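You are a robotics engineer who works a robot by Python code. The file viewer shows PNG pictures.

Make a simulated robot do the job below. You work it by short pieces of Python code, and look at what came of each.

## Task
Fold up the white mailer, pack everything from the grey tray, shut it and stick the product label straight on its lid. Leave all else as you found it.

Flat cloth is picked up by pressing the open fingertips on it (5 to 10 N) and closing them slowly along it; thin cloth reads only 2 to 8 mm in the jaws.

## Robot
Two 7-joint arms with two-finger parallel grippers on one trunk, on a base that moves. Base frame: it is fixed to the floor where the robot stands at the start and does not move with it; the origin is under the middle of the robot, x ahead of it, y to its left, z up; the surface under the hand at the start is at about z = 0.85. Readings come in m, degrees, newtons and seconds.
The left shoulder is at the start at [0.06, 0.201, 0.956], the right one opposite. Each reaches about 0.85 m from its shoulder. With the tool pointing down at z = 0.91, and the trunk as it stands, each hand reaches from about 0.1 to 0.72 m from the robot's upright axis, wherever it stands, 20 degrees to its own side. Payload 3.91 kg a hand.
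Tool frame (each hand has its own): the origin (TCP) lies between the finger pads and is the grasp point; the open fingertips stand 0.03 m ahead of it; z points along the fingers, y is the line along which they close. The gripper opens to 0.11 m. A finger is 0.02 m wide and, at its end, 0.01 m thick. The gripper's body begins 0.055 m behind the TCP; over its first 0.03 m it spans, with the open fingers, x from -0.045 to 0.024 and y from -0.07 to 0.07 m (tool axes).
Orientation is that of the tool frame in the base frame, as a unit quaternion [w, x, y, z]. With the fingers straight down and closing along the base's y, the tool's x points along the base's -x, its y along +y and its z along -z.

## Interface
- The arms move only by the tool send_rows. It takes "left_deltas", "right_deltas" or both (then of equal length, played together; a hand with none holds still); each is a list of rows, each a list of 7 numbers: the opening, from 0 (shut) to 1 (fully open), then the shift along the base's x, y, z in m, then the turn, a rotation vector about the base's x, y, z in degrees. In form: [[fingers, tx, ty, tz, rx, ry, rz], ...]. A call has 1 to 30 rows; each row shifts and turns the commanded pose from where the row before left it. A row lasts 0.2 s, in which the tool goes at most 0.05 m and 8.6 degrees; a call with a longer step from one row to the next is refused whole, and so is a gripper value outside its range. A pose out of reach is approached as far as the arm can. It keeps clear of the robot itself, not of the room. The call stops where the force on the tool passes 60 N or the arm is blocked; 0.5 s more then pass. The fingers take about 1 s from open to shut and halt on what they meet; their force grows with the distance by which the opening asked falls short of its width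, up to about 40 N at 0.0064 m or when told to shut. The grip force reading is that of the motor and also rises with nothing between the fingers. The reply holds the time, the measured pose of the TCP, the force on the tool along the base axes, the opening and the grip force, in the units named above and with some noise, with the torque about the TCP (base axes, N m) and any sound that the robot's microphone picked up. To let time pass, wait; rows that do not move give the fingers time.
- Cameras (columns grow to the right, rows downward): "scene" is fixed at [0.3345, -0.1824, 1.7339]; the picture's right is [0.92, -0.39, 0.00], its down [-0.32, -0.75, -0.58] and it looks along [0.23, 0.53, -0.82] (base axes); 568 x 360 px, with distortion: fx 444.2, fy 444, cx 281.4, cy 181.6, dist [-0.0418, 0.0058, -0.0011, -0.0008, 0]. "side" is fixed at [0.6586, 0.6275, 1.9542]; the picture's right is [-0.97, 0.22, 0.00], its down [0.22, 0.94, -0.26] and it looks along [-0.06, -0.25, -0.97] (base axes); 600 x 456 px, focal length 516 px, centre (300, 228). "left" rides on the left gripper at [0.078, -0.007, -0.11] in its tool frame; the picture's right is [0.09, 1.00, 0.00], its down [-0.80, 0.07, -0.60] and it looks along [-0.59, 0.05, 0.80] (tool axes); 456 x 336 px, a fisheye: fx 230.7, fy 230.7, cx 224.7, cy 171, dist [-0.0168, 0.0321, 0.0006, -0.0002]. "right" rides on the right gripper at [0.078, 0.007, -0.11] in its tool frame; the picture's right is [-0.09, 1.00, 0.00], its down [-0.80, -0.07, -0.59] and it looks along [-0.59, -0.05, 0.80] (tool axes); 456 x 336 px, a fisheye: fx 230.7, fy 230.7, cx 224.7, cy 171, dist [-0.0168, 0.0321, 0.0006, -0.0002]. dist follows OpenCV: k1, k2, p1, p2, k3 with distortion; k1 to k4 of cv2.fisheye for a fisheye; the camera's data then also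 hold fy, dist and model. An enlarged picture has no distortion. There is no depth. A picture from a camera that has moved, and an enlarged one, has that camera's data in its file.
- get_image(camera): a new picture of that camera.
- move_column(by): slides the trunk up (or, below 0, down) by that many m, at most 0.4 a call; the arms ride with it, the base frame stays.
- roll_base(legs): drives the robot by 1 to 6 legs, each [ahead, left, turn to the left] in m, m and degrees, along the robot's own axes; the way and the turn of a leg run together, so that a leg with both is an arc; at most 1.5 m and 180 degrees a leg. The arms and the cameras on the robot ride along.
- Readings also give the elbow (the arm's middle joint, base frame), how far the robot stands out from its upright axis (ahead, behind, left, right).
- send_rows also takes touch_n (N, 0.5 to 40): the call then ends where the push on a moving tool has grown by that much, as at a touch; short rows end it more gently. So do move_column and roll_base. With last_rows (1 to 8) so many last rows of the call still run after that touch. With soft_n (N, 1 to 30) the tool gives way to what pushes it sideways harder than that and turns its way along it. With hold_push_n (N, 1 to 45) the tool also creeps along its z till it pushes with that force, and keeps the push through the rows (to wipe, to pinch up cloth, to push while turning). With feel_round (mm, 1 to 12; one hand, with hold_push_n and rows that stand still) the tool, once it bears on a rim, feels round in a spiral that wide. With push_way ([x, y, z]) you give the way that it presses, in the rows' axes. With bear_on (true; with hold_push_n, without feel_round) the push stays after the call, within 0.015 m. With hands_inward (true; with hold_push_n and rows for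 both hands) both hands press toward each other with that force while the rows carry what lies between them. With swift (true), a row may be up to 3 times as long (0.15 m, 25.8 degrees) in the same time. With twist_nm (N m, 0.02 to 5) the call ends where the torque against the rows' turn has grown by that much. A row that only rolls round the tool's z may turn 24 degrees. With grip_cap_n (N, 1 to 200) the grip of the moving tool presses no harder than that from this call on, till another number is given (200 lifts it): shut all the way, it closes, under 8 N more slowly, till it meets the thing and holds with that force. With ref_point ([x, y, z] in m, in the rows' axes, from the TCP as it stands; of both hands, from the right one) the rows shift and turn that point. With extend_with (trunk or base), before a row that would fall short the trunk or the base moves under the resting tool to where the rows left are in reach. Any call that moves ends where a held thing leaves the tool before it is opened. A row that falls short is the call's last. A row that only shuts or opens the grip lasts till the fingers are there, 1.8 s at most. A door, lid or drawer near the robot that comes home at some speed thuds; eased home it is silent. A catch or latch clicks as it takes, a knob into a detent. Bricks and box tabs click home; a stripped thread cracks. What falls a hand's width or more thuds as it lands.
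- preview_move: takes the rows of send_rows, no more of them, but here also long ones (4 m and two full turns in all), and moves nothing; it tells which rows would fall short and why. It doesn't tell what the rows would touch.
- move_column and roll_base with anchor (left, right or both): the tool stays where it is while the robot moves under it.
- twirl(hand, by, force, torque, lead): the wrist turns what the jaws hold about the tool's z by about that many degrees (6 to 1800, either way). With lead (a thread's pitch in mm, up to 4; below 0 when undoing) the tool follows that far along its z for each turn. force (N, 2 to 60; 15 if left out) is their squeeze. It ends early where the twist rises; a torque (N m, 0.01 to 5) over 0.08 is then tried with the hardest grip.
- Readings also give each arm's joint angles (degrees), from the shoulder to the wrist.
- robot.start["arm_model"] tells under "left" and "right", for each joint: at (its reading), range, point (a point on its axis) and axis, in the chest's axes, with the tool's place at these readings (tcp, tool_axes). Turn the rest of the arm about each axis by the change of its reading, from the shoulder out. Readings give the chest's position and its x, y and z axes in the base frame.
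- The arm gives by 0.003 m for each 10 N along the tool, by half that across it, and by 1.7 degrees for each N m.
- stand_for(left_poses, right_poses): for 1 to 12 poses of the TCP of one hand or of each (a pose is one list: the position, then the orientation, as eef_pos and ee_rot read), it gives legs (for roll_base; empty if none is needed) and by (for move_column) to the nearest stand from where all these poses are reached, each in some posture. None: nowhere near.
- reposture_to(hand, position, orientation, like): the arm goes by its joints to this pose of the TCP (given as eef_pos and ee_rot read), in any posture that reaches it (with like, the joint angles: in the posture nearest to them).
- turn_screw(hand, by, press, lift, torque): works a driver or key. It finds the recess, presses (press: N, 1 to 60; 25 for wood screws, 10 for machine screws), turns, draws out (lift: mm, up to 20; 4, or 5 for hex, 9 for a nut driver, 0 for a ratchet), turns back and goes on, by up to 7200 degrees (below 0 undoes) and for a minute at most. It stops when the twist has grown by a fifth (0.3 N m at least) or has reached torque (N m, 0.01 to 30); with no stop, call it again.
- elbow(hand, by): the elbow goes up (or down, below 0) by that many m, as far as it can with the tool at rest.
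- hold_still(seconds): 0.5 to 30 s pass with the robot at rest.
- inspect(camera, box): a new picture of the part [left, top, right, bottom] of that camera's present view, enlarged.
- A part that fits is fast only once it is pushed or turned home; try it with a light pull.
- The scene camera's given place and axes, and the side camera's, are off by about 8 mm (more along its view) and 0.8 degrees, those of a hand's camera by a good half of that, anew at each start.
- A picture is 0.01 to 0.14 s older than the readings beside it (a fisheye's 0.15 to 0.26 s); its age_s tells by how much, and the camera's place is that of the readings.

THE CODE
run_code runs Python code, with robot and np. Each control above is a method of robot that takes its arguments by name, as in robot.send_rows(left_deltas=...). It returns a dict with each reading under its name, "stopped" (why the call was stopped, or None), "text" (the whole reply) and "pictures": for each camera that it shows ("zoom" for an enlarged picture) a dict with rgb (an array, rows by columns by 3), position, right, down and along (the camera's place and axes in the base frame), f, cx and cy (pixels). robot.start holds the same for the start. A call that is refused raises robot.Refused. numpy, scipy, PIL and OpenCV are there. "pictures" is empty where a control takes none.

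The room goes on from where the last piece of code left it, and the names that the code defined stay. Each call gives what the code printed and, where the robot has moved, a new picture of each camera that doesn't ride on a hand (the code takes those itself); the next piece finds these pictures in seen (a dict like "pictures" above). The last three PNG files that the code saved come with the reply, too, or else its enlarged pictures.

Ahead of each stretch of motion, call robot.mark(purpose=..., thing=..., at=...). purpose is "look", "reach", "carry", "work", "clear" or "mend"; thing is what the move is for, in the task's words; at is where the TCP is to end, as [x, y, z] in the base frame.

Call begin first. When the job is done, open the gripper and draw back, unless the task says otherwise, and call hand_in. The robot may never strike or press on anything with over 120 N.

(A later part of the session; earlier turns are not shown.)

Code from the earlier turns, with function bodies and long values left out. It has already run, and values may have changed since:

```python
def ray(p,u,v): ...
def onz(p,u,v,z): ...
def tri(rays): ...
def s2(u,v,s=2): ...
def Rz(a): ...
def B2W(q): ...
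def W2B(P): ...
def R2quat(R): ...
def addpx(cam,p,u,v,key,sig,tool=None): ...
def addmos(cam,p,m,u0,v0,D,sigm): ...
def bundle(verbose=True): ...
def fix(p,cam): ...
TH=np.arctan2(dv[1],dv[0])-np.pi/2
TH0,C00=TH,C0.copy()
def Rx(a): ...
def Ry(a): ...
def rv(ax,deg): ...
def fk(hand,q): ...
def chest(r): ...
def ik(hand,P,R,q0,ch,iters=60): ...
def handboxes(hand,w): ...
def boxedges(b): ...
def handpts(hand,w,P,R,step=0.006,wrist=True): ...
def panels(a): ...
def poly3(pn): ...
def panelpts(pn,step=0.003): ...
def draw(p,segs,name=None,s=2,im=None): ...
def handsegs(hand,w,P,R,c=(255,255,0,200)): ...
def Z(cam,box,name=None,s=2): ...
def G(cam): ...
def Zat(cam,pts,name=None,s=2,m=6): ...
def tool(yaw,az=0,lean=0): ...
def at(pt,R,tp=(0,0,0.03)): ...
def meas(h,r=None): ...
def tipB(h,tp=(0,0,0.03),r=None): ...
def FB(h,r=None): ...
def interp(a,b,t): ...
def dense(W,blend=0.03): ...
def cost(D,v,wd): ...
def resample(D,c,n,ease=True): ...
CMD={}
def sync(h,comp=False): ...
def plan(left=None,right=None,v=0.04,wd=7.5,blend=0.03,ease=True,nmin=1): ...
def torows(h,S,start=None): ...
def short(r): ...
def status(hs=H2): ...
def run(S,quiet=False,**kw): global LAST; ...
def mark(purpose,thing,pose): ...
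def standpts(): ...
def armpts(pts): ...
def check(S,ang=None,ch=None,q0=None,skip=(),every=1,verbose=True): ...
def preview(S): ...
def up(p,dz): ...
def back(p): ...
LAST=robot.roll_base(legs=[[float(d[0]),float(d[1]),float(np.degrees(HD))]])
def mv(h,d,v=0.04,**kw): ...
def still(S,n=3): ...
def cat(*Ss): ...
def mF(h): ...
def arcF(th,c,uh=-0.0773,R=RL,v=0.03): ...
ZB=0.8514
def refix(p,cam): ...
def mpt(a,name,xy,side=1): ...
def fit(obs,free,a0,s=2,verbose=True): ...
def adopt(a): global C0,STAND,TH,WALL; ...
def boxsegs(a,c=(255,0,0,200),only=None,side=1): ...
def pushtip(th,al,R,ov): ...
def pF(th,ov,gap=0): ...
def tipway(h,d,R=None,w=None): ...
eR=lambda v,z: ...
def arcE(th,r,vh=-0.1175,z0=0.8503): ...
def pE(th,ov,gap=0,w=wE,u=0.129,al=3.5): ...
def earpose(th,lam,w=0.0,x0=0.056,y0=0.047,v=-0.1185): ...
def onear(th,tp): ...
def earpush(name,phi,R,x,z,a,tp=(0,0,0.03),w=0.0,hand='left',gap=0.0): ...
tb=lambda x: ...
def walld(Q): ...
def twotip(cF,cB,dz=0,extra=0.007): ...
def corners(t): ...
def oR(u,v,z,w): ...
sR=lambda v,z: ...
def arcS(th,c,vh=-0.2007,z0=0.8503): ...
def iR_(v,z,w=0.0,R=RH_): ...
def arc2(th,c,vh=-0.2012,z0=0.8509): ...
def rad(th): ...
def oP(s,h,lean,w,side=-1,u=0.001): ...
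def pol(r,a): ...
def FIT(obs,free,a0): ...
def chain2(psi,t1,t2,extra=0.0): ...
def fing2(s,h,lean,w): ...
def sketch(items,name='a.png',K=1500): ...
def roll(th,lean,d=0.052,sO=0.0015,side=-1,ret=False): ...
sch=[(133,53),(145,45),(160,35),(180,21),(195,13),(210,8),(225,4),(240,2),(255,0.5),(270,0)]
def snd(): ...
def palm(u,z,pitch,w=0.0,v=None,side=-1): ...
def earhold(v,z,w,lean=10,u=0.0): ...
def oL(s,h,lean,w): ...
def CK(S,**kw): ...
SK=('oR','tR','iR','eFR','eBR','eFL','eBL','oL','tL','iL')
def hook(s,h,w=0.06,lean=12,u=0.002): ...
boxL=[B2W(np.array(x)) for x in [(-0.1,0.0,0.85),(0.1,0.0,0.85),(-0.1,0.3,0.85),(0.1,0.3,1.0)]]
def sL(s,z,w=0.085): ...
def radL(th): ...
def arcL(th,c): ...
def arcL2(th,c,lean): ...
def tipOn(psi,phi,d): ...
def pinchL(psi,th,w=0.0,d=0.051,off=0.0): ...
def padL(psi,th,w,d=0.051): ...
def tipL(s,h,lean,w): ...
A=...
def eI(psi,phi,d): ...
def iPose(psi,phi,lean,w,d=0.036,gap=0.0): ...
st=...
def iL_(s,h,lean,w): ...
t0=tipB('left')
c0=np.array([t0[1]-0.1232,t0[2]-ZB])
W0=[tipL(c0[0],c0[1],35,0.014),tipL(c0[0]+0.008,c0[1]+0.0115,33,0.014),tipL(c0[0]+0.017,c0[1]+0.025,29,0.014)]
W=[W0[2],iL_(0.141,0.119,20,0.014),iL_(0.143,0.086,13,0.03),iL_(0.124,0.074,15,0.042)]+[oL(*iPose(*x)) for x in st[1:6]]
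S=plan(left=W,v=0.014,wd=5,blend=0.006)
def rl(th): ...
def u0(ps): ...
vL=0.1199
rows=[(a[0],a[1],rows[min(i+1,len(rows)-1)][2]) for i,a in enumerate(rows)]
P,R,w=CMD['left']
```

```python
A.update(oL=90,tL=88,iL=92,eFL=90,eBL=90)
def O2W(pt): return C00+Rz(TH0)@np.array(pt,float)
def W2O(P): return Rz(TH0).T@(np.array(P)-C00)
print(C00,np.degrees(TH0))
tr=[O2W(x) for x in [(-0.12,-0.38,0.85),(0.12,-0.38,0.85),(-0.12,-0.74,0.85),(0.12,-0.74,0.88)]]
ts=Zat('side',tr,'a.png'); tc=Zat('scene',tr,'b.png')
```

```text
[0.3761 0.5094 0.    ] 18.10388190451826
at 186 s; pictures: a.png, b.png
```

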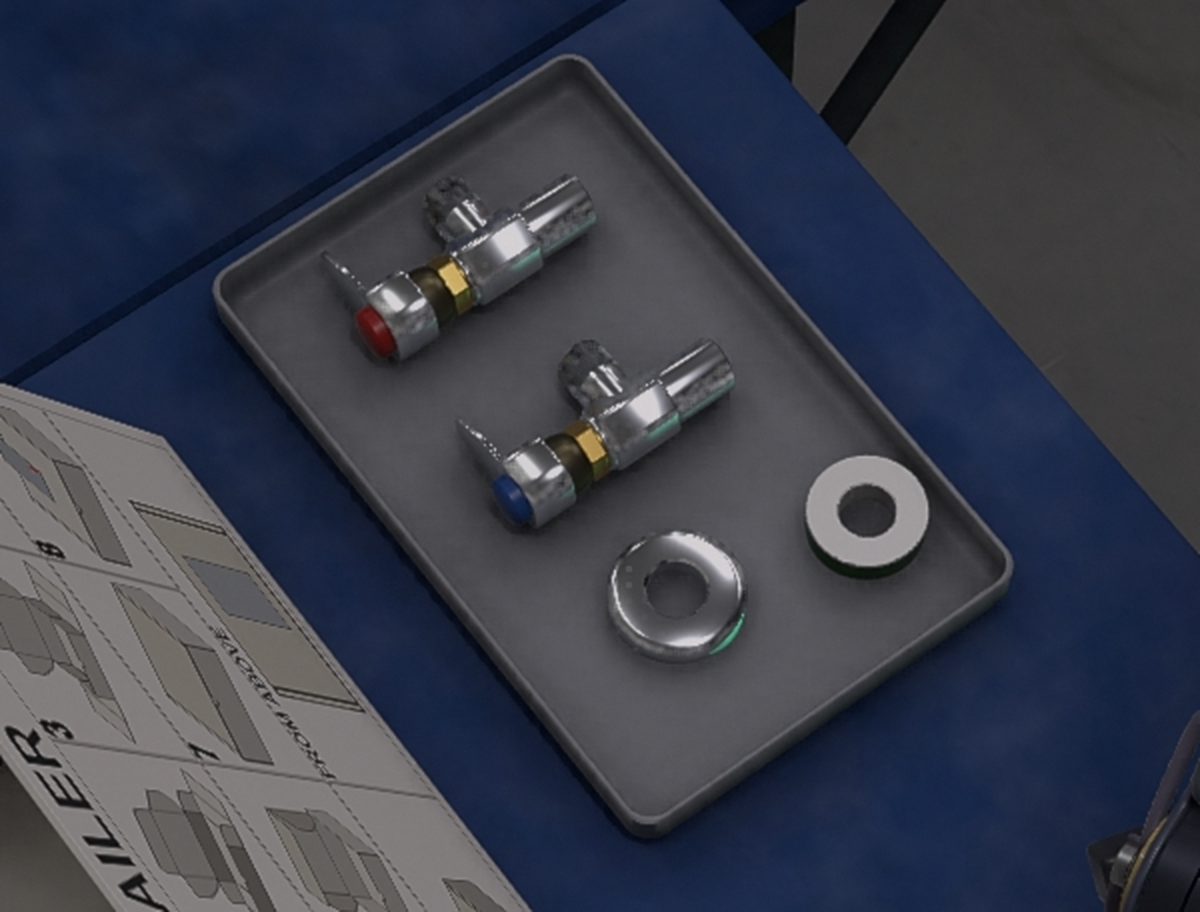

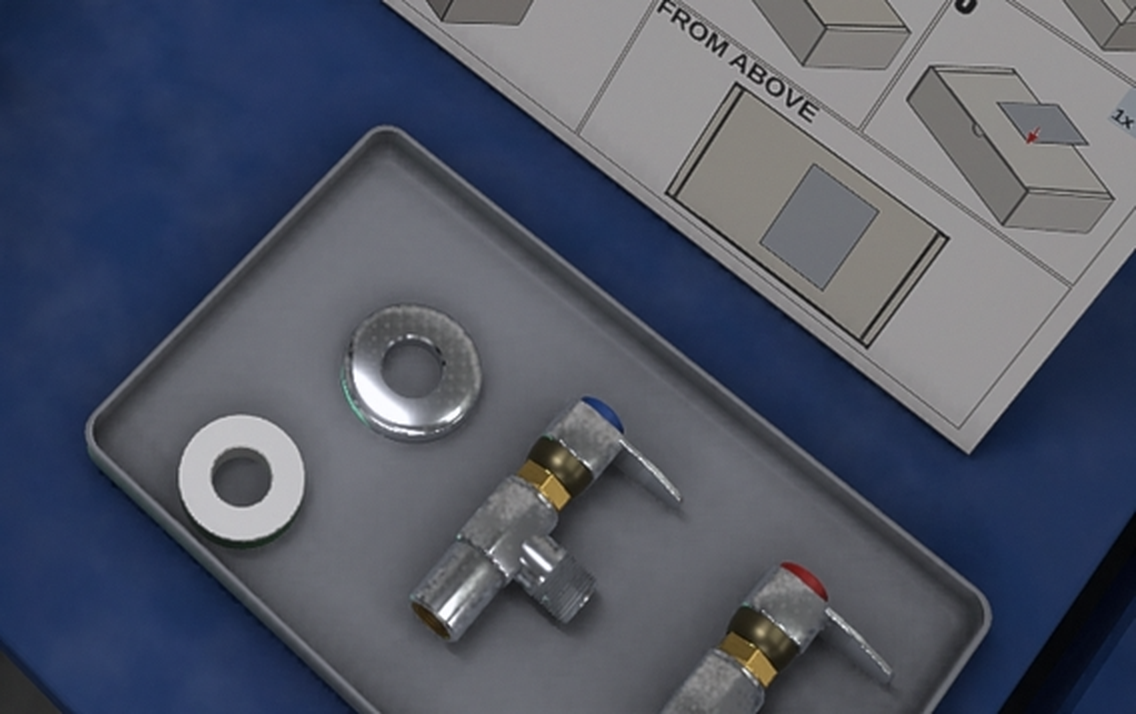

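```python
import inspect as _i
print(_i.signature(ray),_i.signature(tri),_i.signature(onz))
def RAY(p,uv,s=2):
    o=ray(p,*s2(uv[0],uv[1],s)); return np.array(o[0]),np.array(o[1])/np.linalg.norm(o[1])
def TRI(*obs):
    Am=np.zeros((3,3)); b=np.zeros(3); L=[]
    for p,uv in obs:
        o,d=RAY(p,uv); M=np.eye(3)-np.outer(d,d); Am+=M; b+=M@o; L.append((o,M))
    X=np.linalg.solve(Am,b); return X,max(np.linalg.norm(M@(X-o)) for o,M in L)
def ONZ(p,uv,z,s=2):
    o,d=RAY(p,uv,s); return o+d*(z-o[2])/d[2]
PT={}
for nm,a,b in [('roll',(867,510),(241,478)),('ring',(677,588),(413,367)),('bcap',(510,500),(603,413)),('blever',(459,420),(681,501)),('btail',(720,365),(436,620)),('bout',(578,352),(583,603)),('bhex',(588,452),(546,483)),('rcap',(376,331),(805,580)),('rlever',(324,253),(890,677)),('rhex',(452,285),(750,658)),('trayFL',(1010,570),(88,436)),('trayBL',(645,828),(384,128)),('trayBR',(216,290),(990,612))]:
    X,e=TRI((ts,a),(tc,b)); PT[nm]=X; print(nm,W2B(X).round(4),round(e*1000,1))
for nm,uv,z in [('rtail',(583,200),0.868),('rout',(446,188),0.866),('trayFR',(572,57),0.875)]:
    PT[nm]=ONZ(ts,uv,z); print(nm,W2B(PT[nm]).round(4))
def dist(p,a,b,z): return np.linalg.norm(ONZ(p,a,z)-ONZ(p,b,z))
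print('roll d',dist(ts,(806,510),(929,510),PT['roll'][2]),dist(tc,(178,478),(305,478),PT['roll'][2]),'ring d',dist(ts,(608,596),(747,596),0.857),dist(tc,(343,372),(483,372),0.857))
print('tail',dist(ts,(690,352),(717,401),0.868),'body',dist(ts,(640,388),(672,443),0.868),'head',dist(ts,(525,447),(560,513),0.868),'hex',dist(ts,(575,424),(603,478),0.868))
```

```text
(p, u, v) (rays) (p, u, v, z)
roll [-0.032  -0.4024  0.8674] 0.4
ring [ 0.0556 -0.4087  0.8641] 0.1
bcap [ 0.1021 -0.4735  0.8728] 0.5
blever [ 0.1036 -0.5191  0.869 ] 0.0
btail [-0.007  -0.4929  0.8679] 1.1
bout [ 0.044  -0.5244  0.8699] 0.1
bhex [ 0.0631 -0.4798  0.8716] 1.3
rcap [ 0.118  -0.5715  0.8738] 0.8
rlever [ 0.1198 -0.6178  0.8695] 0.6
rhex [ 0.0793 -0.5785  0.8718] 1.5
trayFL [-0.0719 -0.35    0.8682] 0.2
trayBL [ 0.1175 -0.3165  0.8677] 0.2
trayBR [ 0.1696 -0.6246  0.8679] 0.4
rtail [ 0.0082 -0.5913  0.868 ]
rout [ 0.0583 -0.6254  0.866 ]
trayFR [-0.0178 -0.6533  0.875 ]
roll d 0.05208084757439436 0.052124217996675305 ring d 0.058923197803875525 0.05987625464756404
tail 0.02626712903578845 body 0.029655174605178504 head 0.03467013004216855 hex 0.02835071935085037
at 186 s; pictures: none, as the robot has not moved
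```

```python
ty=9.8
def top(u,v,z,w,yaw=ty,pitch=0): return at((u,v,z),tool(yaw,180+yaw,pitch))+(w,)
ring=W2B(PT['ring']); rollp=W2B(PT['roll'])
PL,RL,wL=CMD['left']; P,R,w=CMD['right']
Lw=[(PL+np.array([0,0,0.017]),RL,0.03),(PL+np.array([0,0,0.03])-RL[:,2]*0.02,RL,0.03),at((0.01,0.125,0.965),tool(-10,150,14))+(0.035,),at((0.0,0.215,0.995),tool(-70,100,25))+(0.05,)]
Rw=[(P+np.array([0,0,0.012]),R,0.0),at((-0.002,-0.055,0.90),tool(88,-90,13))+(0.0,),at((-0.008,-0.09,0.965),tool(70,-90,8))+(0.02,),top(0.005,-0.27,0.975,0.06,yaw=28),top(ring[0],ring[1],0.925,0.076),top(ring[0],ring[1],0.89,0.076)]
S=plan(left=Lw,right=Rw)
print(CK(S,ang=A,skip=()))
print([tb(x)[2] for x in S['left']][:8],[tb(x)[2] for x in S['right']][:8])
```

```text
15 rows {'left -ikerr': (-0.0001, 14), 'left jmargin': (34.4189, (14, 6)), 'left wall': (0.0673, 14), 'left stand': (0.2757, 0), 'left table': (0.0027, 0), 'left base': (0.0015, 0), 'left eBL': (0.0072, 0), 'left eFL': (0.007, 0), 'left oL': (0.0028, 0), 'left tL': (0.0005, 0), 'left iL': (0.003, 0), 'right -ikerr': (-0.0, 14), 'right jmargin': (38.4132, (9, 6)), 'right wall': (0.4882, 0), 'right stand': (0.1289, 14), 'right table': (0.0153, 0), 'hand-hand': (0.1028, 0), 'arm-arm': (0.129, 0)}
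{'left': array([  6,  18,   7,  81,   3,  81, -80]), 'right': array([ -5,  18, -35,  91,  -8,  64, -25])}
[np.float64(0.8567), np.float64(0.8789), np.float64(0.9104), np.float64(0.9383), np.float64(0.9565), np.float64(0.9661), np.float64(0.9714), np.float64(0.9749)] [np.float64(0.8678), np.float64(0.9061), np.float64(0.9344), np.float64(0.956), np.float64(0.966), np.float64(0.9681), np.float64(0.9698), np.float64(0.9716)]
at 186 s; pictures: none, as the robot has not moved
```

```python
pre={'left':[(PL+np.array([0,0,0.006]),RL,0.03),(PL+np.array([0,0,0.012]),RL,0.03),(PL+np.array([0,0,0.017]),RL,0.03)],'right':[(P,R,0.0),(P+np.array([0,0,0.003]),R,0.0),(P+np.array([0,0,0.008]),R,0.0)]}
sv=dict(CMD); CMD['left']=pre['left'][-1]; CMD['right']=pre['right'][-1]
S=plan(left=Lw[1:],right=Rw[1:]); CMD.update(sv)
S={h:pre[h]+S[h] for h in S}
mark('reach','chrome ring in the grey tray',Rw[-1])
run(S); print(snd())
r=Z('right',[100,20,360,240],'b.png')
boxA=[B2W(np.array(x)) for x in [(-0.12,-0.2,0.85),(0.12,-0.2,0.85),(-0.12,0.2,0.85),(0.12,0.2,1.0)]]
p=Zat('scene',boxA,'a.png'); q=Zat('side',boxA,'c.png')
```

```text
t 190.4 stopped: None | left joints allow a turn about the tool's z of: [100.0, -300.0] | right joints allow a turn about the tool's z of: [250.0, -150.0]
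left tipB [-0.0012  0.217   0.9871] F [-0.8  0.7  0.1] T [-0.03 -0.03 -0.01] w 0.0495 gf 0.0 err mm [-1.4  2.2 -8. ] 0.9deg elb [-0.324  0.281  1.256] q [  6  17   5  83   4  79 -81]
right tipB [ 0.0564 -0.4096  0.8865] F [-0.5 -0.2  0.2] T [-0.01  0.04  0.  ] w 0.0758 gf 0.0 err mm [ 0.9 -0.9 -3.5] 0.4deg elb [-0.215 -0.342  1.259] q [ -2  18 -32  92  -9  64 -24]
{}
at 190 s; pictures: scene, side, b.png, a.png, c.png
```

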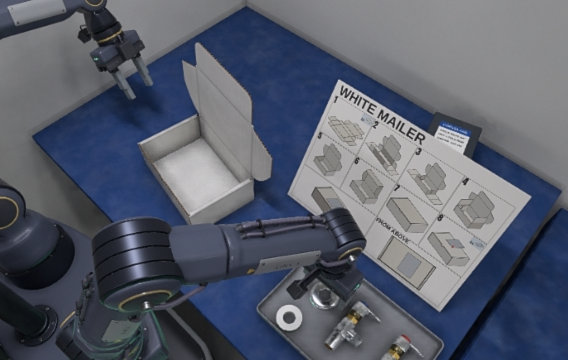

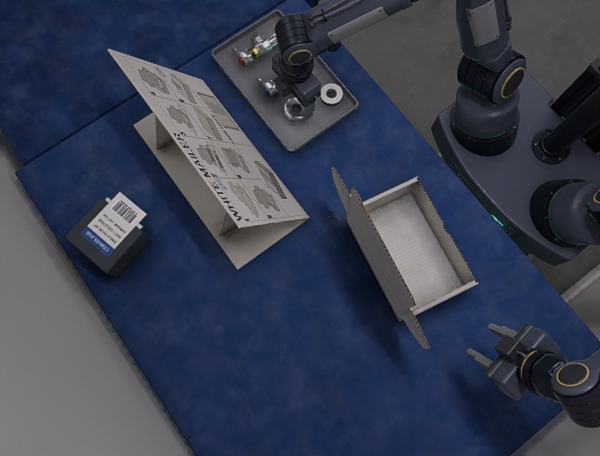

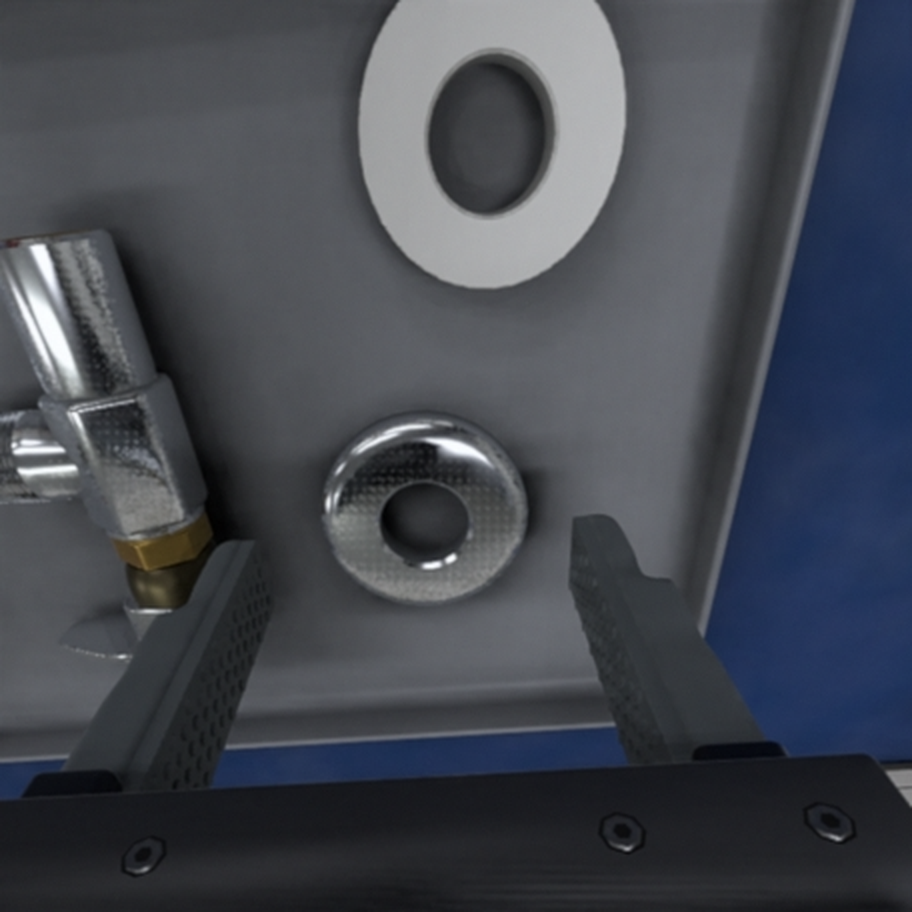

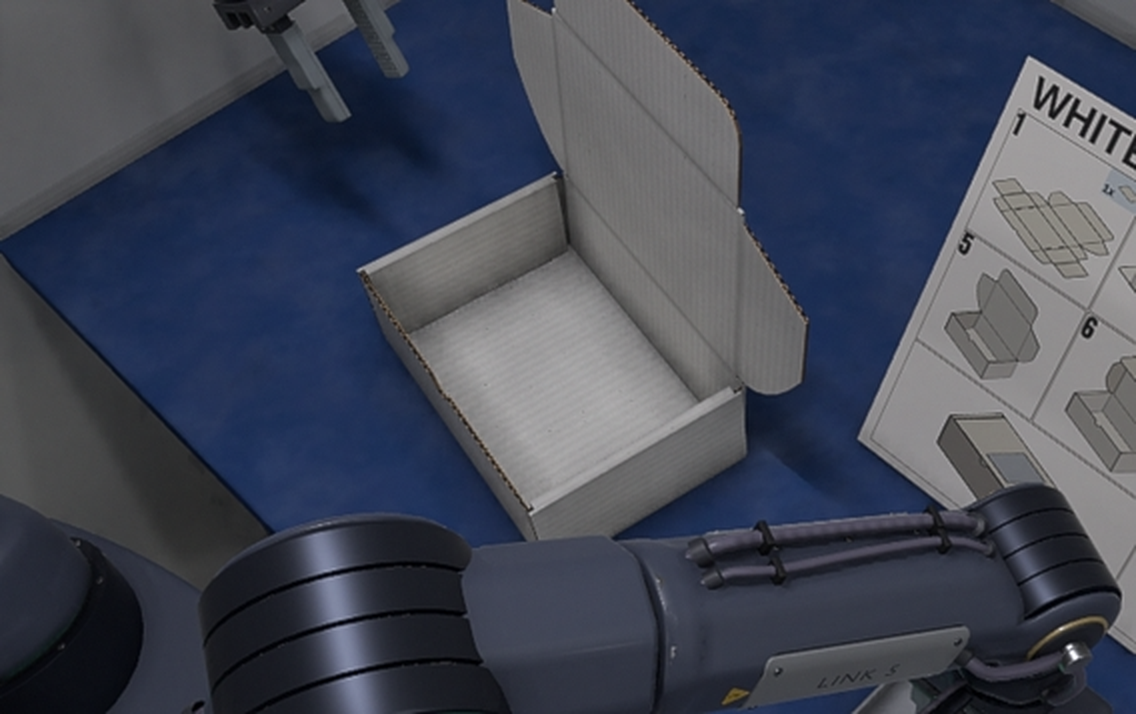

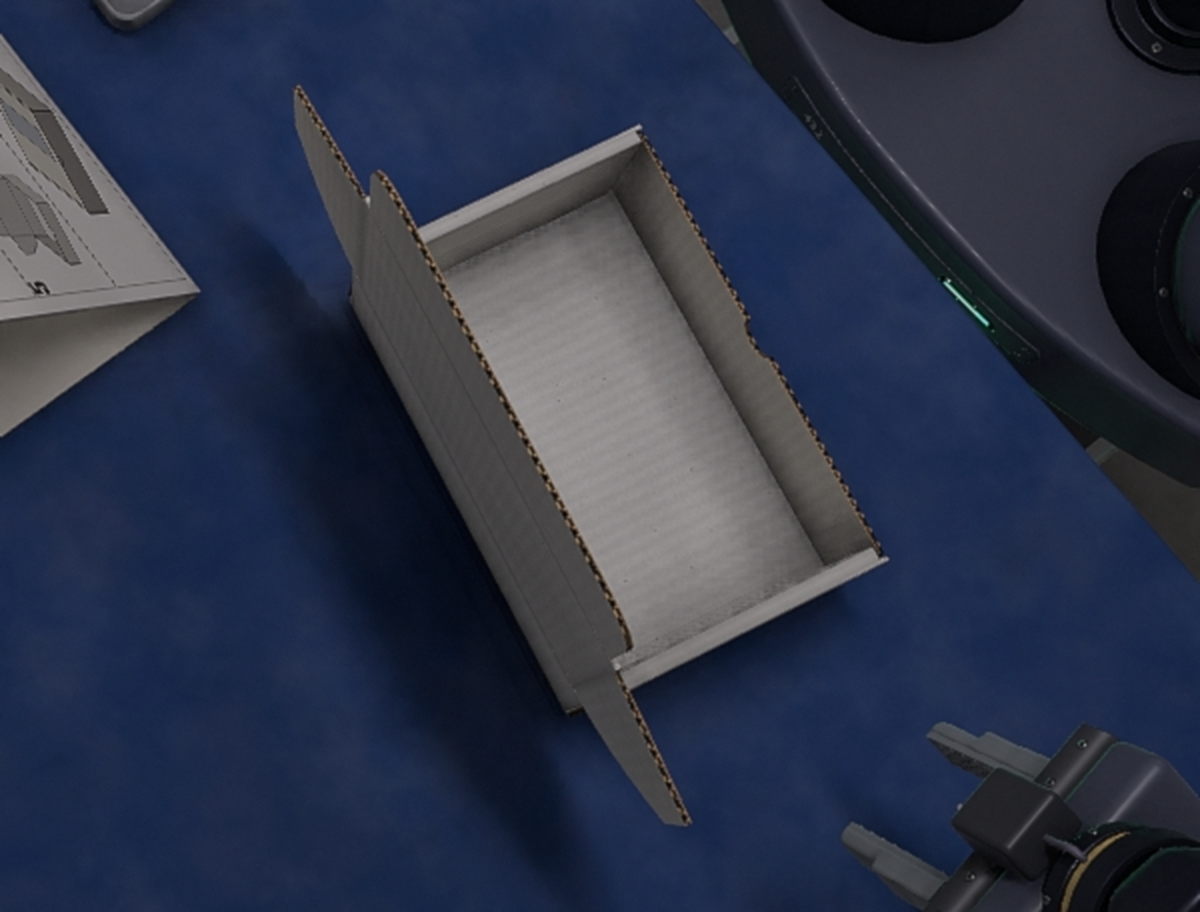

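```python
sync('left'); sync('right')
print('ring by hand cam',W2B(ONZ(r,(426,522),0.864)),'fixed',ring,'roll',W2B(ONZ(r,(491,132),0.8674)),rollp)
X,e=TRI((ts,(677,588)),(tc,(413,367)),(r,(426,522))); print(W2B(X),e)
A2=dict(A); A2.update(du=0,dv=0,rot=0)
obs=[(q,(887,560),'oL',(0.078,0.0803)),(q,(639,125),'oR',(0.078,-0.0803)),(q,(567,713),'oL',(0,-0.0803)),(p,(358,271),'oL',(0.078,0.0803)),(p,(559,172),'oL',(0.078,-0.0803)),(p,(531,514),'oR',(0.078,-0.0803)),(p,(746,389),'oR',(0.078,0.0803)),(p,(746,453),'oR',(0,0.0803)),(p,(554,10),'lid',(0.1548,0.1125)),(p,(740,210),'lid',(0.1548,-0.1125)),(q,(618,665),'lid',(0.1548,0.1125)),(q,(367,200),'lid',(0.1548,-0.1125)),(q,(881,555),'F',(0.078,-0.1202))]
A2=FIT(obs,['du','dv','rot','F','B'],A2)
A=A2; r_=adopt(A)
if isinstance(r_,dict): A=r_
ALL=['oL','tL','oR','tR','F','B','lid','tuck','dL','dR']
draw(q,boxsegs(A,only=ALL),'c.png'); draw(p,boxsegs(A,only=ALL),'a.png')
ring=W2B(PT['ring']); rollp=W2B(PT['roll']); ty=np.degrees(np.arctan2(*(W2B(PT['bcap'])-W2B(PT['btail']))[[1,0]])); print(ring,rollp,ty,tipB('right'))
```

```text
ring by hand cam [ 0.0571 -0.4072  0.864 ] fixed [ 0.0556 -0.4087  0.8641] roll [-0.03   -0.4016  0.8674] [-0.032  -0.4024  0.8674]
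[ 0.0559 -0.4081  0.8651] 0.0010089560557992353
{'du': 4.18, 'dv': 0.31, 'rot': -1.27, 'F': 88.87, 'B': 85.96} res mm [2.2 2.8 1.7 1.4 1.8 1.  3.1 0.8 1.6 3.5 2.4 1.3 0.5]
box frame [0.3903 0.4564 0.    ] 12.744440904928727
[ 0.0605 -0.4077  0.8641] [-0.0272 -0.4034  0.8674] 11.351695028479854 [ 0.0612 -0.4086  0.8865]
at 190 s; pictures: c.png, a.png
```

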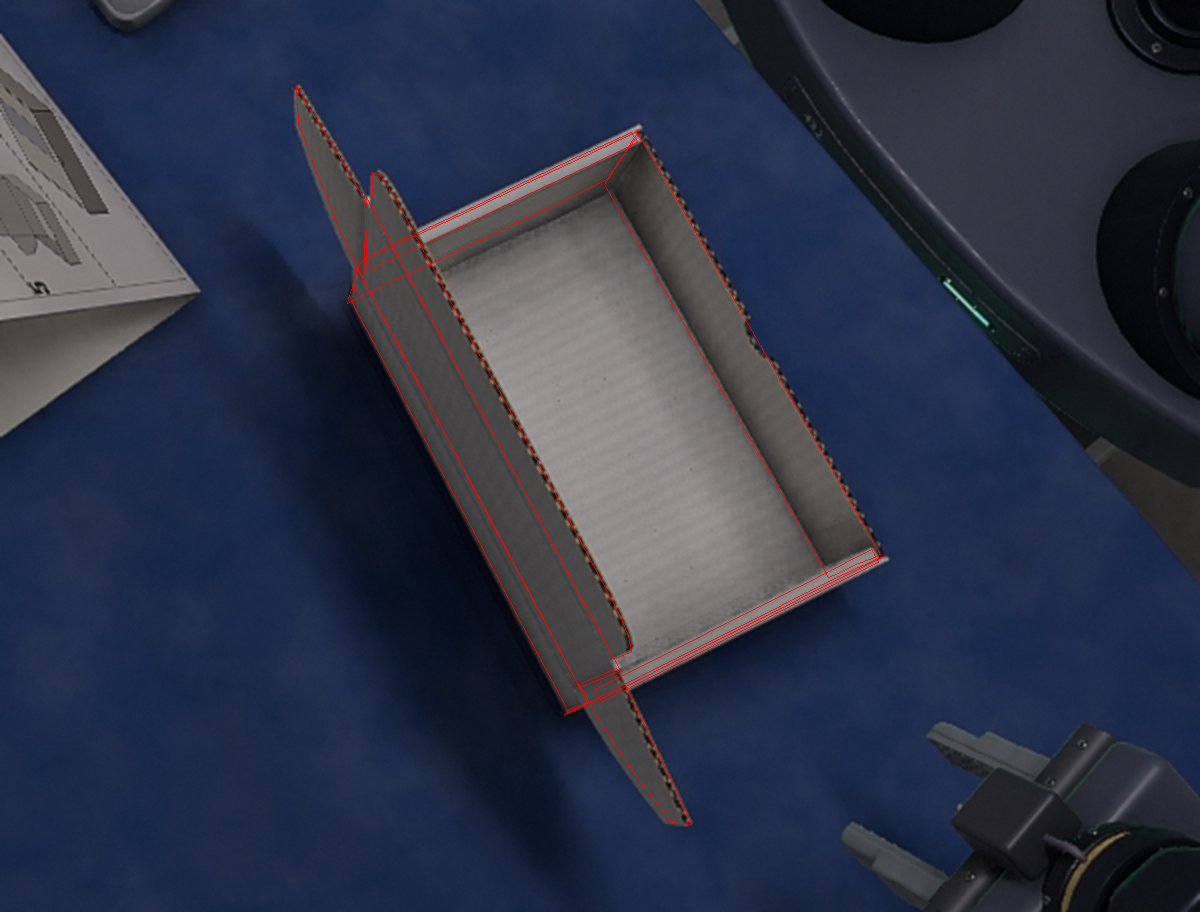

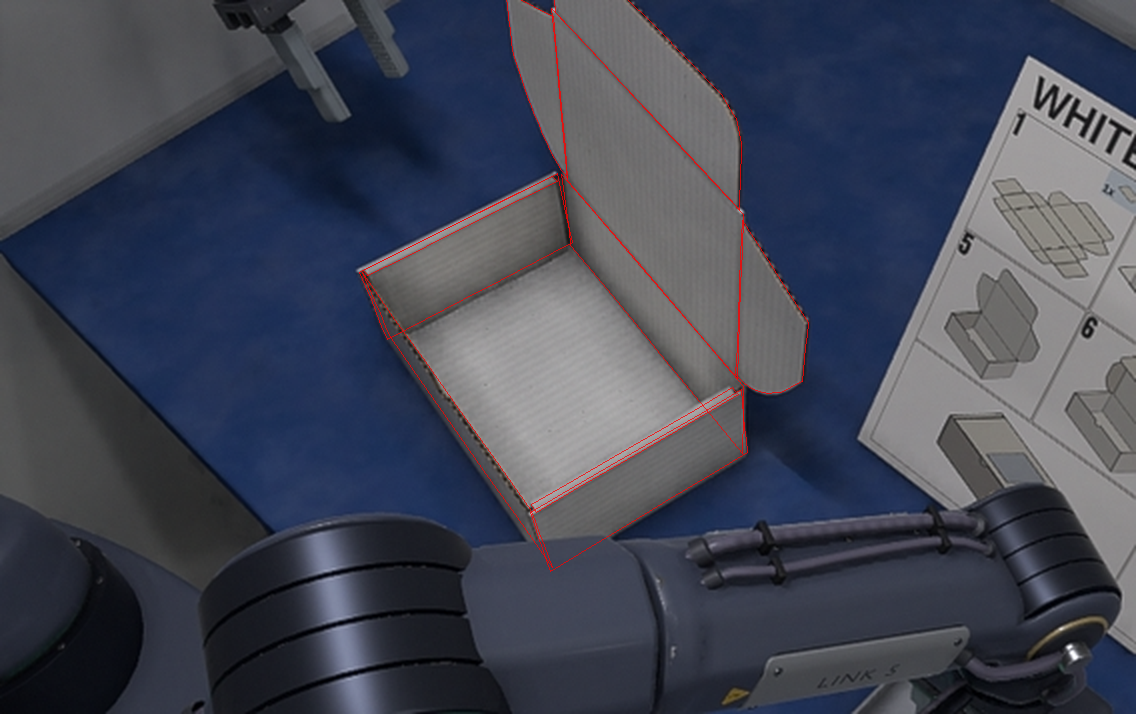

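```python
rg=(ring[0]+0.0005,ring[1]+0.0003)
mark('reach','chrome ring in the grey tray',top(*rg,0.855,0.076,ty))
run({'right':[top(*rg,0.874,0.075,ty),top(*rg,0.864,0.074,ty),top(*rg,0.860,0.074,ty)]},quiet=True)
run({'right':[top(*rg,z,0.074,ty) for z in (0.857,0.854,0.851,0.849)]},touch_n=2.5)
print(snd())
```

```text
t 191.6 stopped: None | right joints allow a turn about the tool's z of: [250.0, -160.0]
t 192.9 stopped: stopped in row 4 (right hand): the force on the tool changed by as much as was asked; the commanded pose now lies on the row's line, as far along as the tool got | right joints allow a turn about the tool's z of: [250.0, -160.0] | stopped in row 4 (right hand): the force on the tool changed by as much as was asked; the commanded pose now lies on the row's line, as far along as the tool got
right tipB [ 0.0585 -0.408   0.8541] F [0.3 0.5 0.5] T [-0.   -0.01  0.01] w 0.0735 gf 0.1 err mm [0.  0.1 0.1] 0.0deg elb [-0.202 -0.343  1.258] q [ -2  20 -34  96  -7  58 -26]
{'stopped in row 4 (right hand)': "the force on the tool changed by as much as was asked; the commanded pose now lies on the row's line, as far along as the tool got"}
at 193 s; pictures: scene, side
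```

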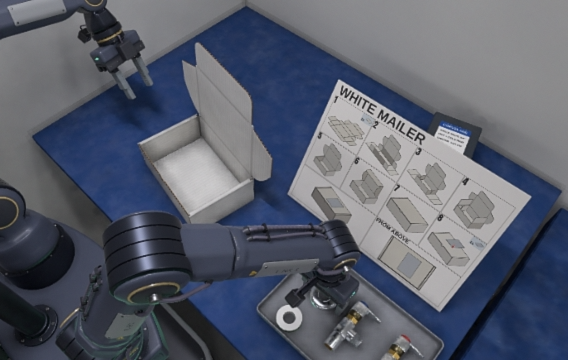

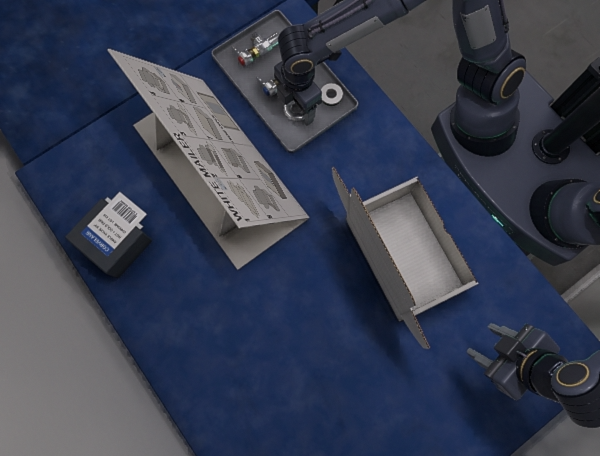

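```python
ZT=0.854
P,R,w=CMD['right']; P=P+Rz(TH)@np.array([0.0015,0,0.0004])
run({'right':[(P,R,0.054)]})
mark('carry','chrome ring',top(-0.041,-0.059,0.855,0.054,0))
S=plan(right=[(P+np.array([0,0,0.04]),R,0.054)],v=0.02)
run(S); print(snd())
r=Z('right',[100,20,360,240],'b.png')
```

```text
t 194.0 stopped: None | right joints allow a turn about the tool's z of: [250.0, -160.0]
right tipB [ 0.0607 -0.4073  0.8538] F [-0.3  0.7 -0.2] T [ 0.01  0.02 -0.03] w 0.059 gf 27.3 err mm [ 0.9  0.8 -0.6] 0.1deg elb [-0.198 -0.342  1.256] q [ -2  20 -34  95  -7  58 -26]
t 195.6 stopped: None | right joints allow a turn about the tool's z of: [250.0, -150.0]
right tipB [ 0.06   -0.4065  0.8944] F [-0.2 -1.2 -0.4] T [0.01 0.01 0.  ] w 0.059 gf 27.3 err mm [0.1 1.6 0. ] 0.1deg elb [-0.219 -0.343  1.265] q [ -4  17 -34  92  -9  64 -24]
{}
at 196 s; pictures: scene, side, b.png
```

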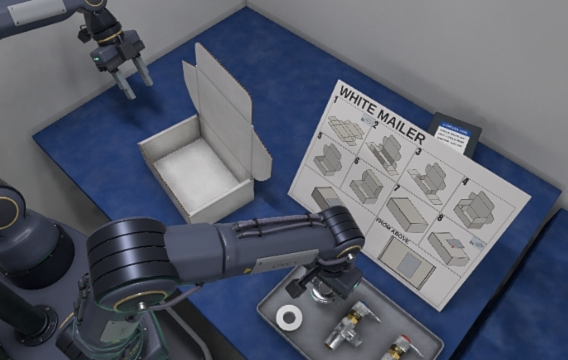

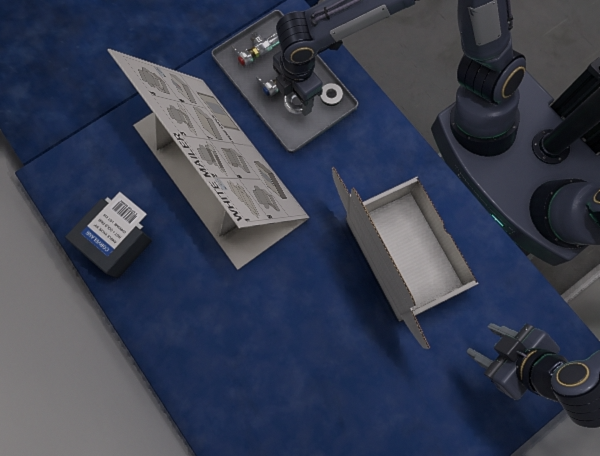

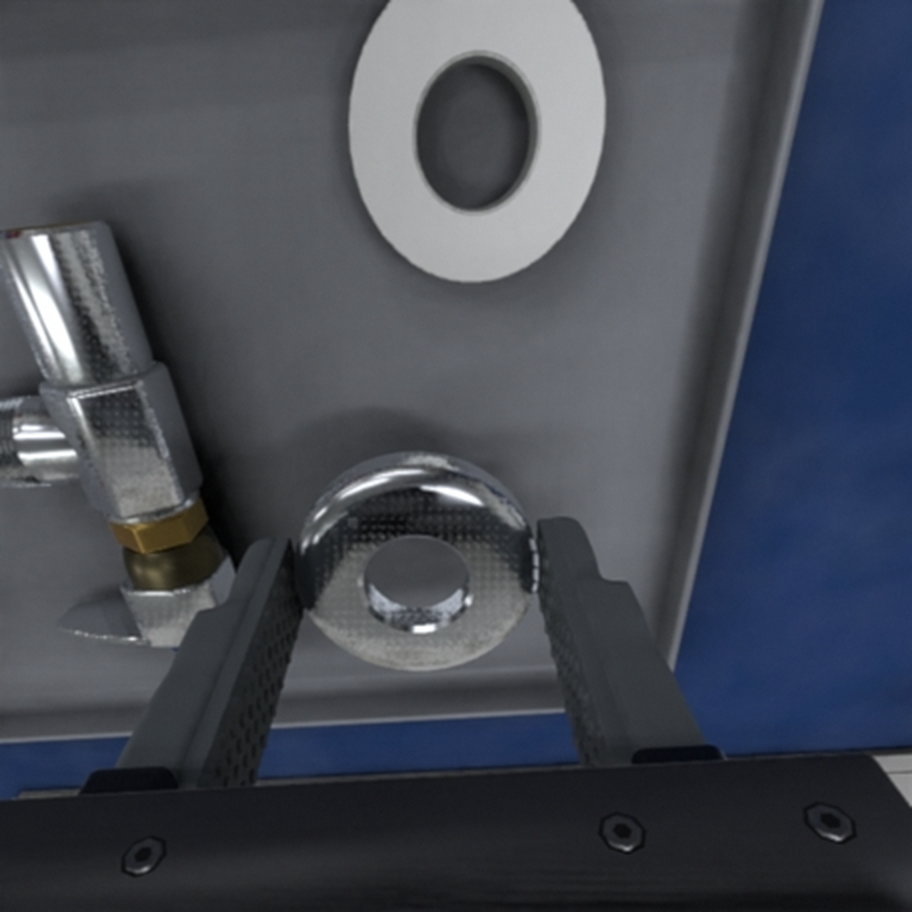

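```python
def place(u,v,w,z,via,pitch=0,yaw=0,zs=0.955):
    W=via+[top(u,v,zs,w,yaw,pitch),top(u,v,0.925,w,yaw,pitch),top(u,v,z+0.006,w,yaw,pitch)]
    S=plan(right=W,v=0.04,blend=0.02)
    S['right']=S['right']+[top(u,v,z+0.002,w,yaw,pitch),top(u,v,z,w,yaw,pitch)]
    return S
S=place(-0.039,-0.058,0.054,0.8538,[top(0.035,-0.36,0.945,0.054,9),top(-0.02,-0.17,0.968,0.054,3)],zs=0.96)
print(CK(S,ang=A))
run(S); print(snd())
```

```text
15 rows {'right -ikerr': (-0.0, 14), 'right jmargin': (39.7353, (6, 6)), 'right wall': (0.4423, 10), 'right stand': (0.1399, 0), 'right table': (0.0038, 14), 'hand-hand': (0.2007, 11), 'arm-arm': (0.2626, 10), 'right base': (0.0025, 14)}
{'right': array([-41,  28, -16, 108, -13,  54,  46])}
t 199.0 stopped: None | right joints allow a turn about the tool's z of: [190.0, -260.0]
right tipB [-0.0387 -0.0581  0.8534] F [-0.5 -0.4  1.8] T [0.04 0.03 0.01] w 0.059 gf 26.9 err mm [ 0.3 -0.1 -0.4] 0.1deg elb [-0.214 -0.243  1.271] q [-41  28 -16 109 -13  54  47]
{}
at 199 s; pictures: scene, side
```

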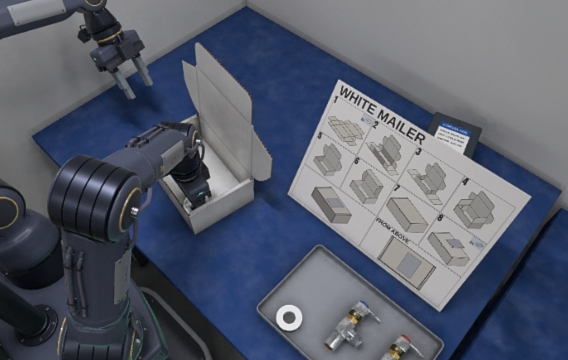

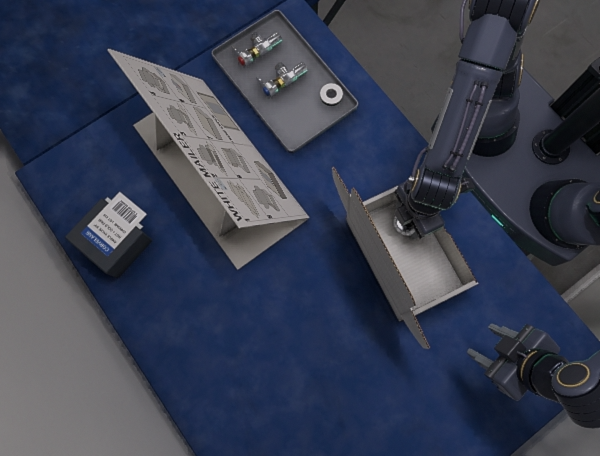

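```python
def release(w):
    P,R,_=CMD['right']; run({'right':[(P,R,w)]},quiet=True)
mark('clear','chrome ring',top(-0.039,-0.058,0.95,0.066,0))
release(0.066)
rp=(rollp[0]+0.001,rollp[1])
W=[top(-0.039,-0.058,0.925,0.066,0),top(-0.039,-0.062,0.962,0.066,0),top(-0.034,-0.2,0.966,0.07,4),top(rp[0],rp[1],0.925,0.072,ty),top(rp[0],rp[1],0.88,0.072,ty),top(rp[0],rp[1],0.8562,0.072,ty)]
S=plan(right=W,v=0.04,blend=0.02)
print(CK(S,ang=A))
mark('reach','tape roll in the grey tray',W[-1])
run(S); print(snd())
r=Z('right',[100,20,360,240],'b.png')
q=Zat('side',boxA,'c.png')
```

```text
t 199.8 stopped: None | right joints allow a turn about the tool's z of: [190.0, -260.0]
14 rows {'right -ikerr': (-0.0, 13), 'right jmargin': (39.8676, (6, 6)), 'right wall': (0.4423, 0), 'right stand': (0.1901, 0), 'right table': (0.0062, 13), 'right tR': (0.0097, 0), 'right iR': (0.0096, 0), 'hand-hand': (0.2007, 0), 'arm-arm': (0.2636, 2)}
{'right': array([-13,   7, -43, 112, -16,  54, -22])}
t 203.3 stopped: None | right joints allow a turn about the tool's z of: [270.0, -150.0]
right tipB [-0.0259 -0.4029  0.8559] F [ 0.4 -0.7 -0.1] T [ 0.   -0.03  0.05] w 0.0719 gf 0.0 err mm [ 0.3  0.5 -0.3] 0.1deg elb [-0.276 -0.359  1.274] q [-10   6 -40 112 -16  54 -21]
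{}
at 203 s; pictures: scene, side, b.png, c.png
```

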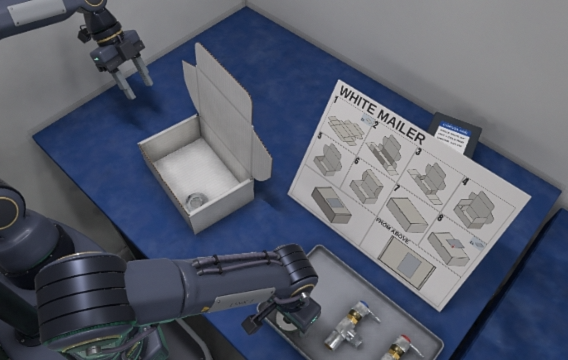

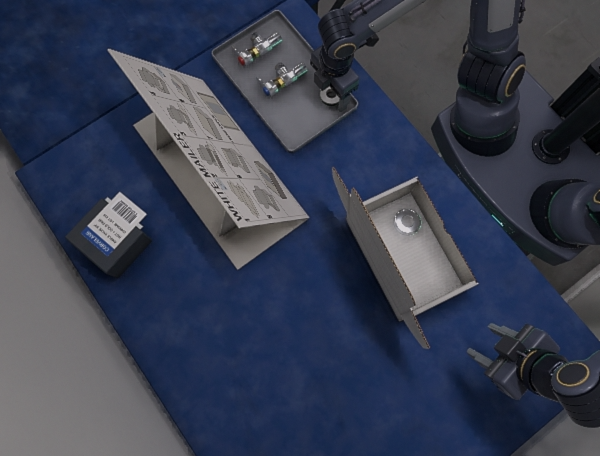

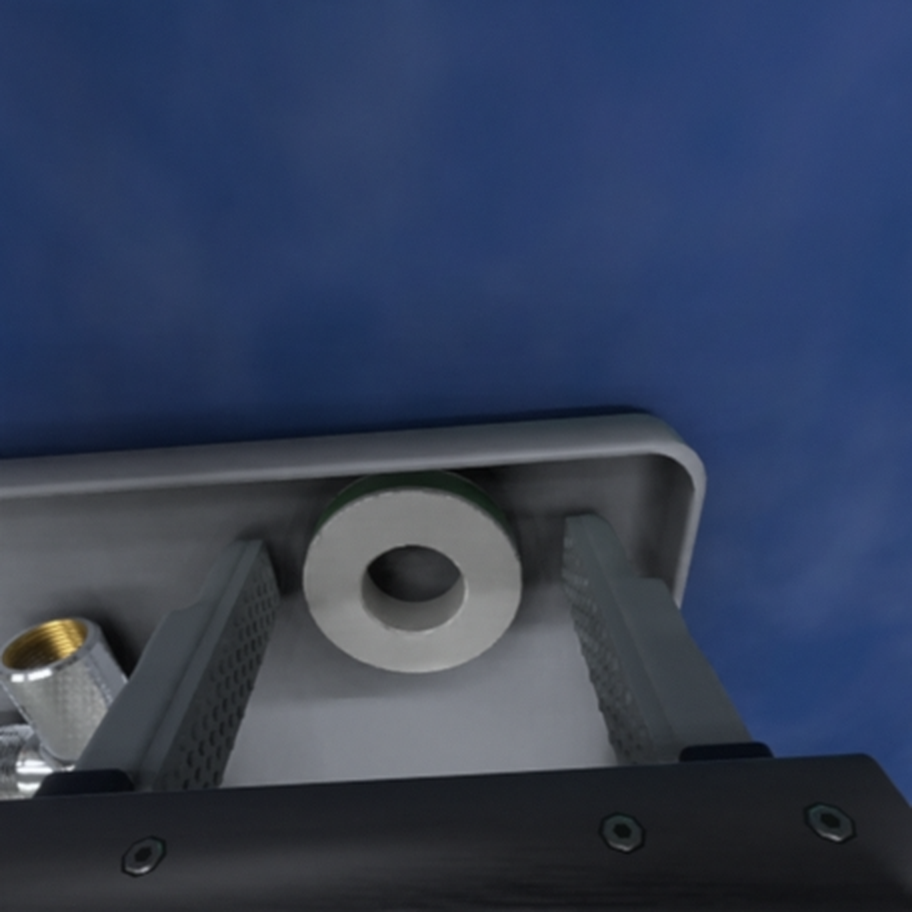

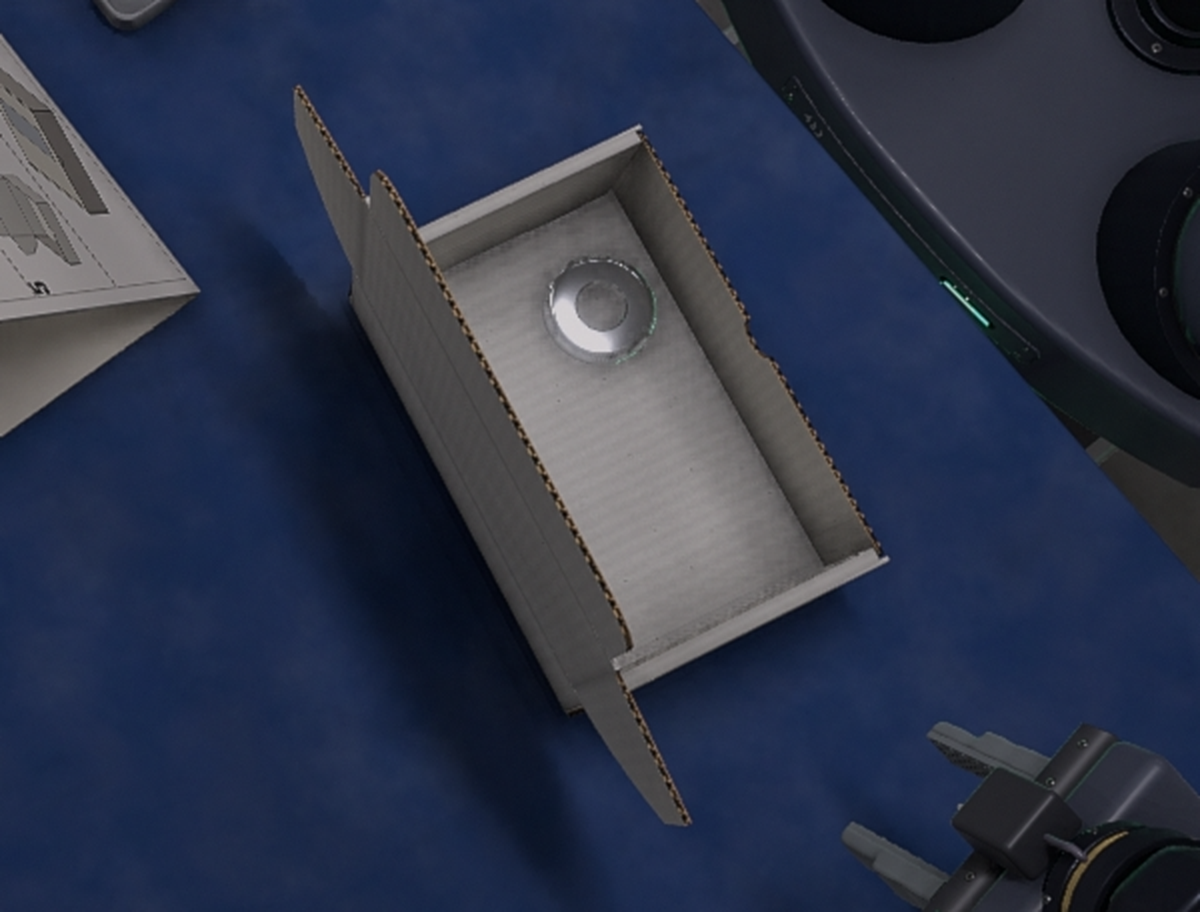

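```python
P,R,w=CMD['right']; run({'right':[(P,R,0.048)]})
assert LAST['right_finger_force']>10 and LAST['right_gripper_width']>0.048
mark('carry','tape roll',top(-0.041,0.031,0.8555,0.048,0))
S=place(-0.041,0.031,0.048,0.8556,[top(rp[0],rp[1],0.89,0.048,ty),top(-0.03,-0.33,0.95,0.048,8),top(-0.038,-0.14,0.968,0.048,3)],zs=0.955)
print(CK(S,ang=A))
run(S); print(snd())
```

```text
t 204.1 stopped: None | right joints allow a turn about the tool's z of: [270.0, -150.0]
right tipB [-0.0248 -0.4028  0.8563] F [0.9 0.6 1.9] T [-0.03 -0.01  0.06] w 0.0514 gf 19.5 err mm [1.4 0.6 0.1] 0.1deg elb [-0.276 -0.359  1.274] q [-10   6 -40 112 -16  54 -21]
18 rows {'right -ikerr': (-0.0, 17), 'right jmargin': (39.9487, (7, 6)), 'right wall': (0.354, 17), 'right stand': (0.209, 0), 'right table': (0.0056, 17), 'hand-hand': (0.1117, 14), 'arm-arm': (0.1755, 13), 'right base': (0.0042, 17)}
{'right': array([-45,  39, -10,  96, -11,  58,  54])}
t 208.0 stopped: None | right joints allow a turn about the tool's z of: [170.0, -260.0]
right tipB [-0.041   0.0311  0.8547] F [-0.6 -0.3  3.2] T [-0.01  0.05  0.  ] w 0.0514 gf 19.4 err mm [-0.1  0.1 -0.9] 0.2deg elb [-0.201 -0.18   1.256] q [-46  39 -12  96 -10  58  54]
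{}
at 208 s; pictures: scene, side
```

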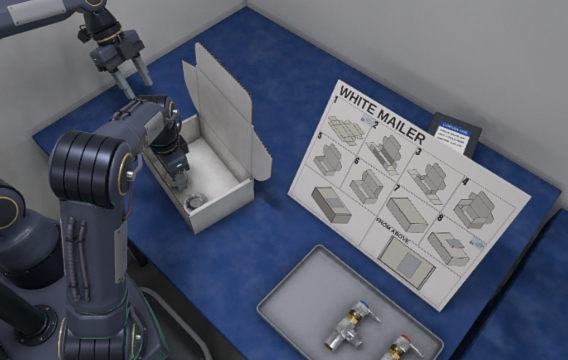

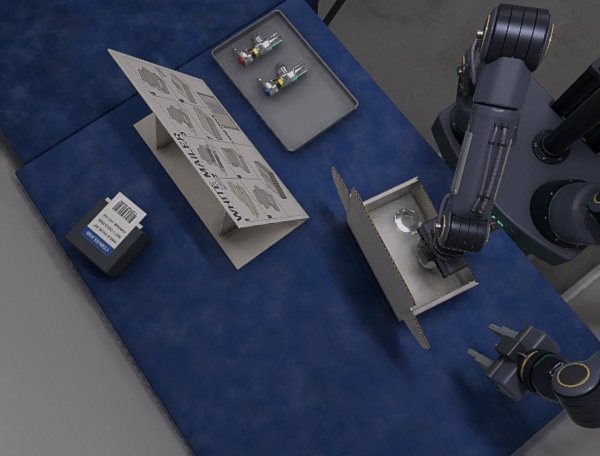

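```python
mark('clear','tape roll',top(-0.041,0.031,0.95,0.06,0))
release(0.06)
def valve(tail,cap,al=0.0715):
    t=W2B(tail); c=W2B(cap); d=(c-t)[:2]; d/=np.linalg.norm(d)
    return t[:2]+al*d, np.degrees(np.arctan2(d[1],d[0])), d
g,yv,dv_=valve(PT['btail'],PT['bcap']); print(g,yv)
gt=g+0.0025*dv_
W=[top(-0.041,0.031,0.92,0.06,0),top(-0.039,0.022,0.96,0.06,0),top(-0.025,-0.16,0.968,0.056,4,4),top(0.03,-0.40,0.95,0.054,yv,9),top(gt[0],gt[1],0.925,0.054,yv,10),top(gt[0],gt[1],0.9,0.054,yv,10)]
S=plan(right=W,v=0.045,blend=0.02)
print(CK(S,ang=A))
mark('reach','blue valve in the grey tray',top(gt[0],gt[1],0.859,0.054,yv,10))
run(S); print(snd())
r=Z('right',[100,20,360,240],'b.png')
q=Zat('side',boxA,'c.png')
```

```text
t 209.4 stopped: None | right joints allow a turn about the tool's z of: [170.0, -260.0]
[ 0.0698 -0.4792] 11.351695028479853
16 rows {'right -ikerr': (-0.0, 15), 'right jmargin': (40.2357, (2, 6)), 'right wall': (0.354, 0), 'right stand': (0.1341, 15), 'right table': (0.027, 0), 'hand-hand': (0.1118, 0), 'arm-arm': (0.1765, 1)}
{'right': array([  0,  17, -44,  89,   4,  58, -43])}
t 213.1 stopped: None | right joints allow a turn about the tool's z of: [260.0, -140.0]
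right tipB [ 0.0734 -0.4813  0.8994] F [ 0.2 -0.3  0.1] T [ 0.01 -0.01  0.03] w 0.0538 gf 0.1 err mm [ 1.2 -2.6 -0.5] 0.3deg elb [-0.221 -0.354  1.259] q [  1  16 -43  89   3  58 -43]
{}
at 213 s; pictures: scene, side, b.png, c.png
```

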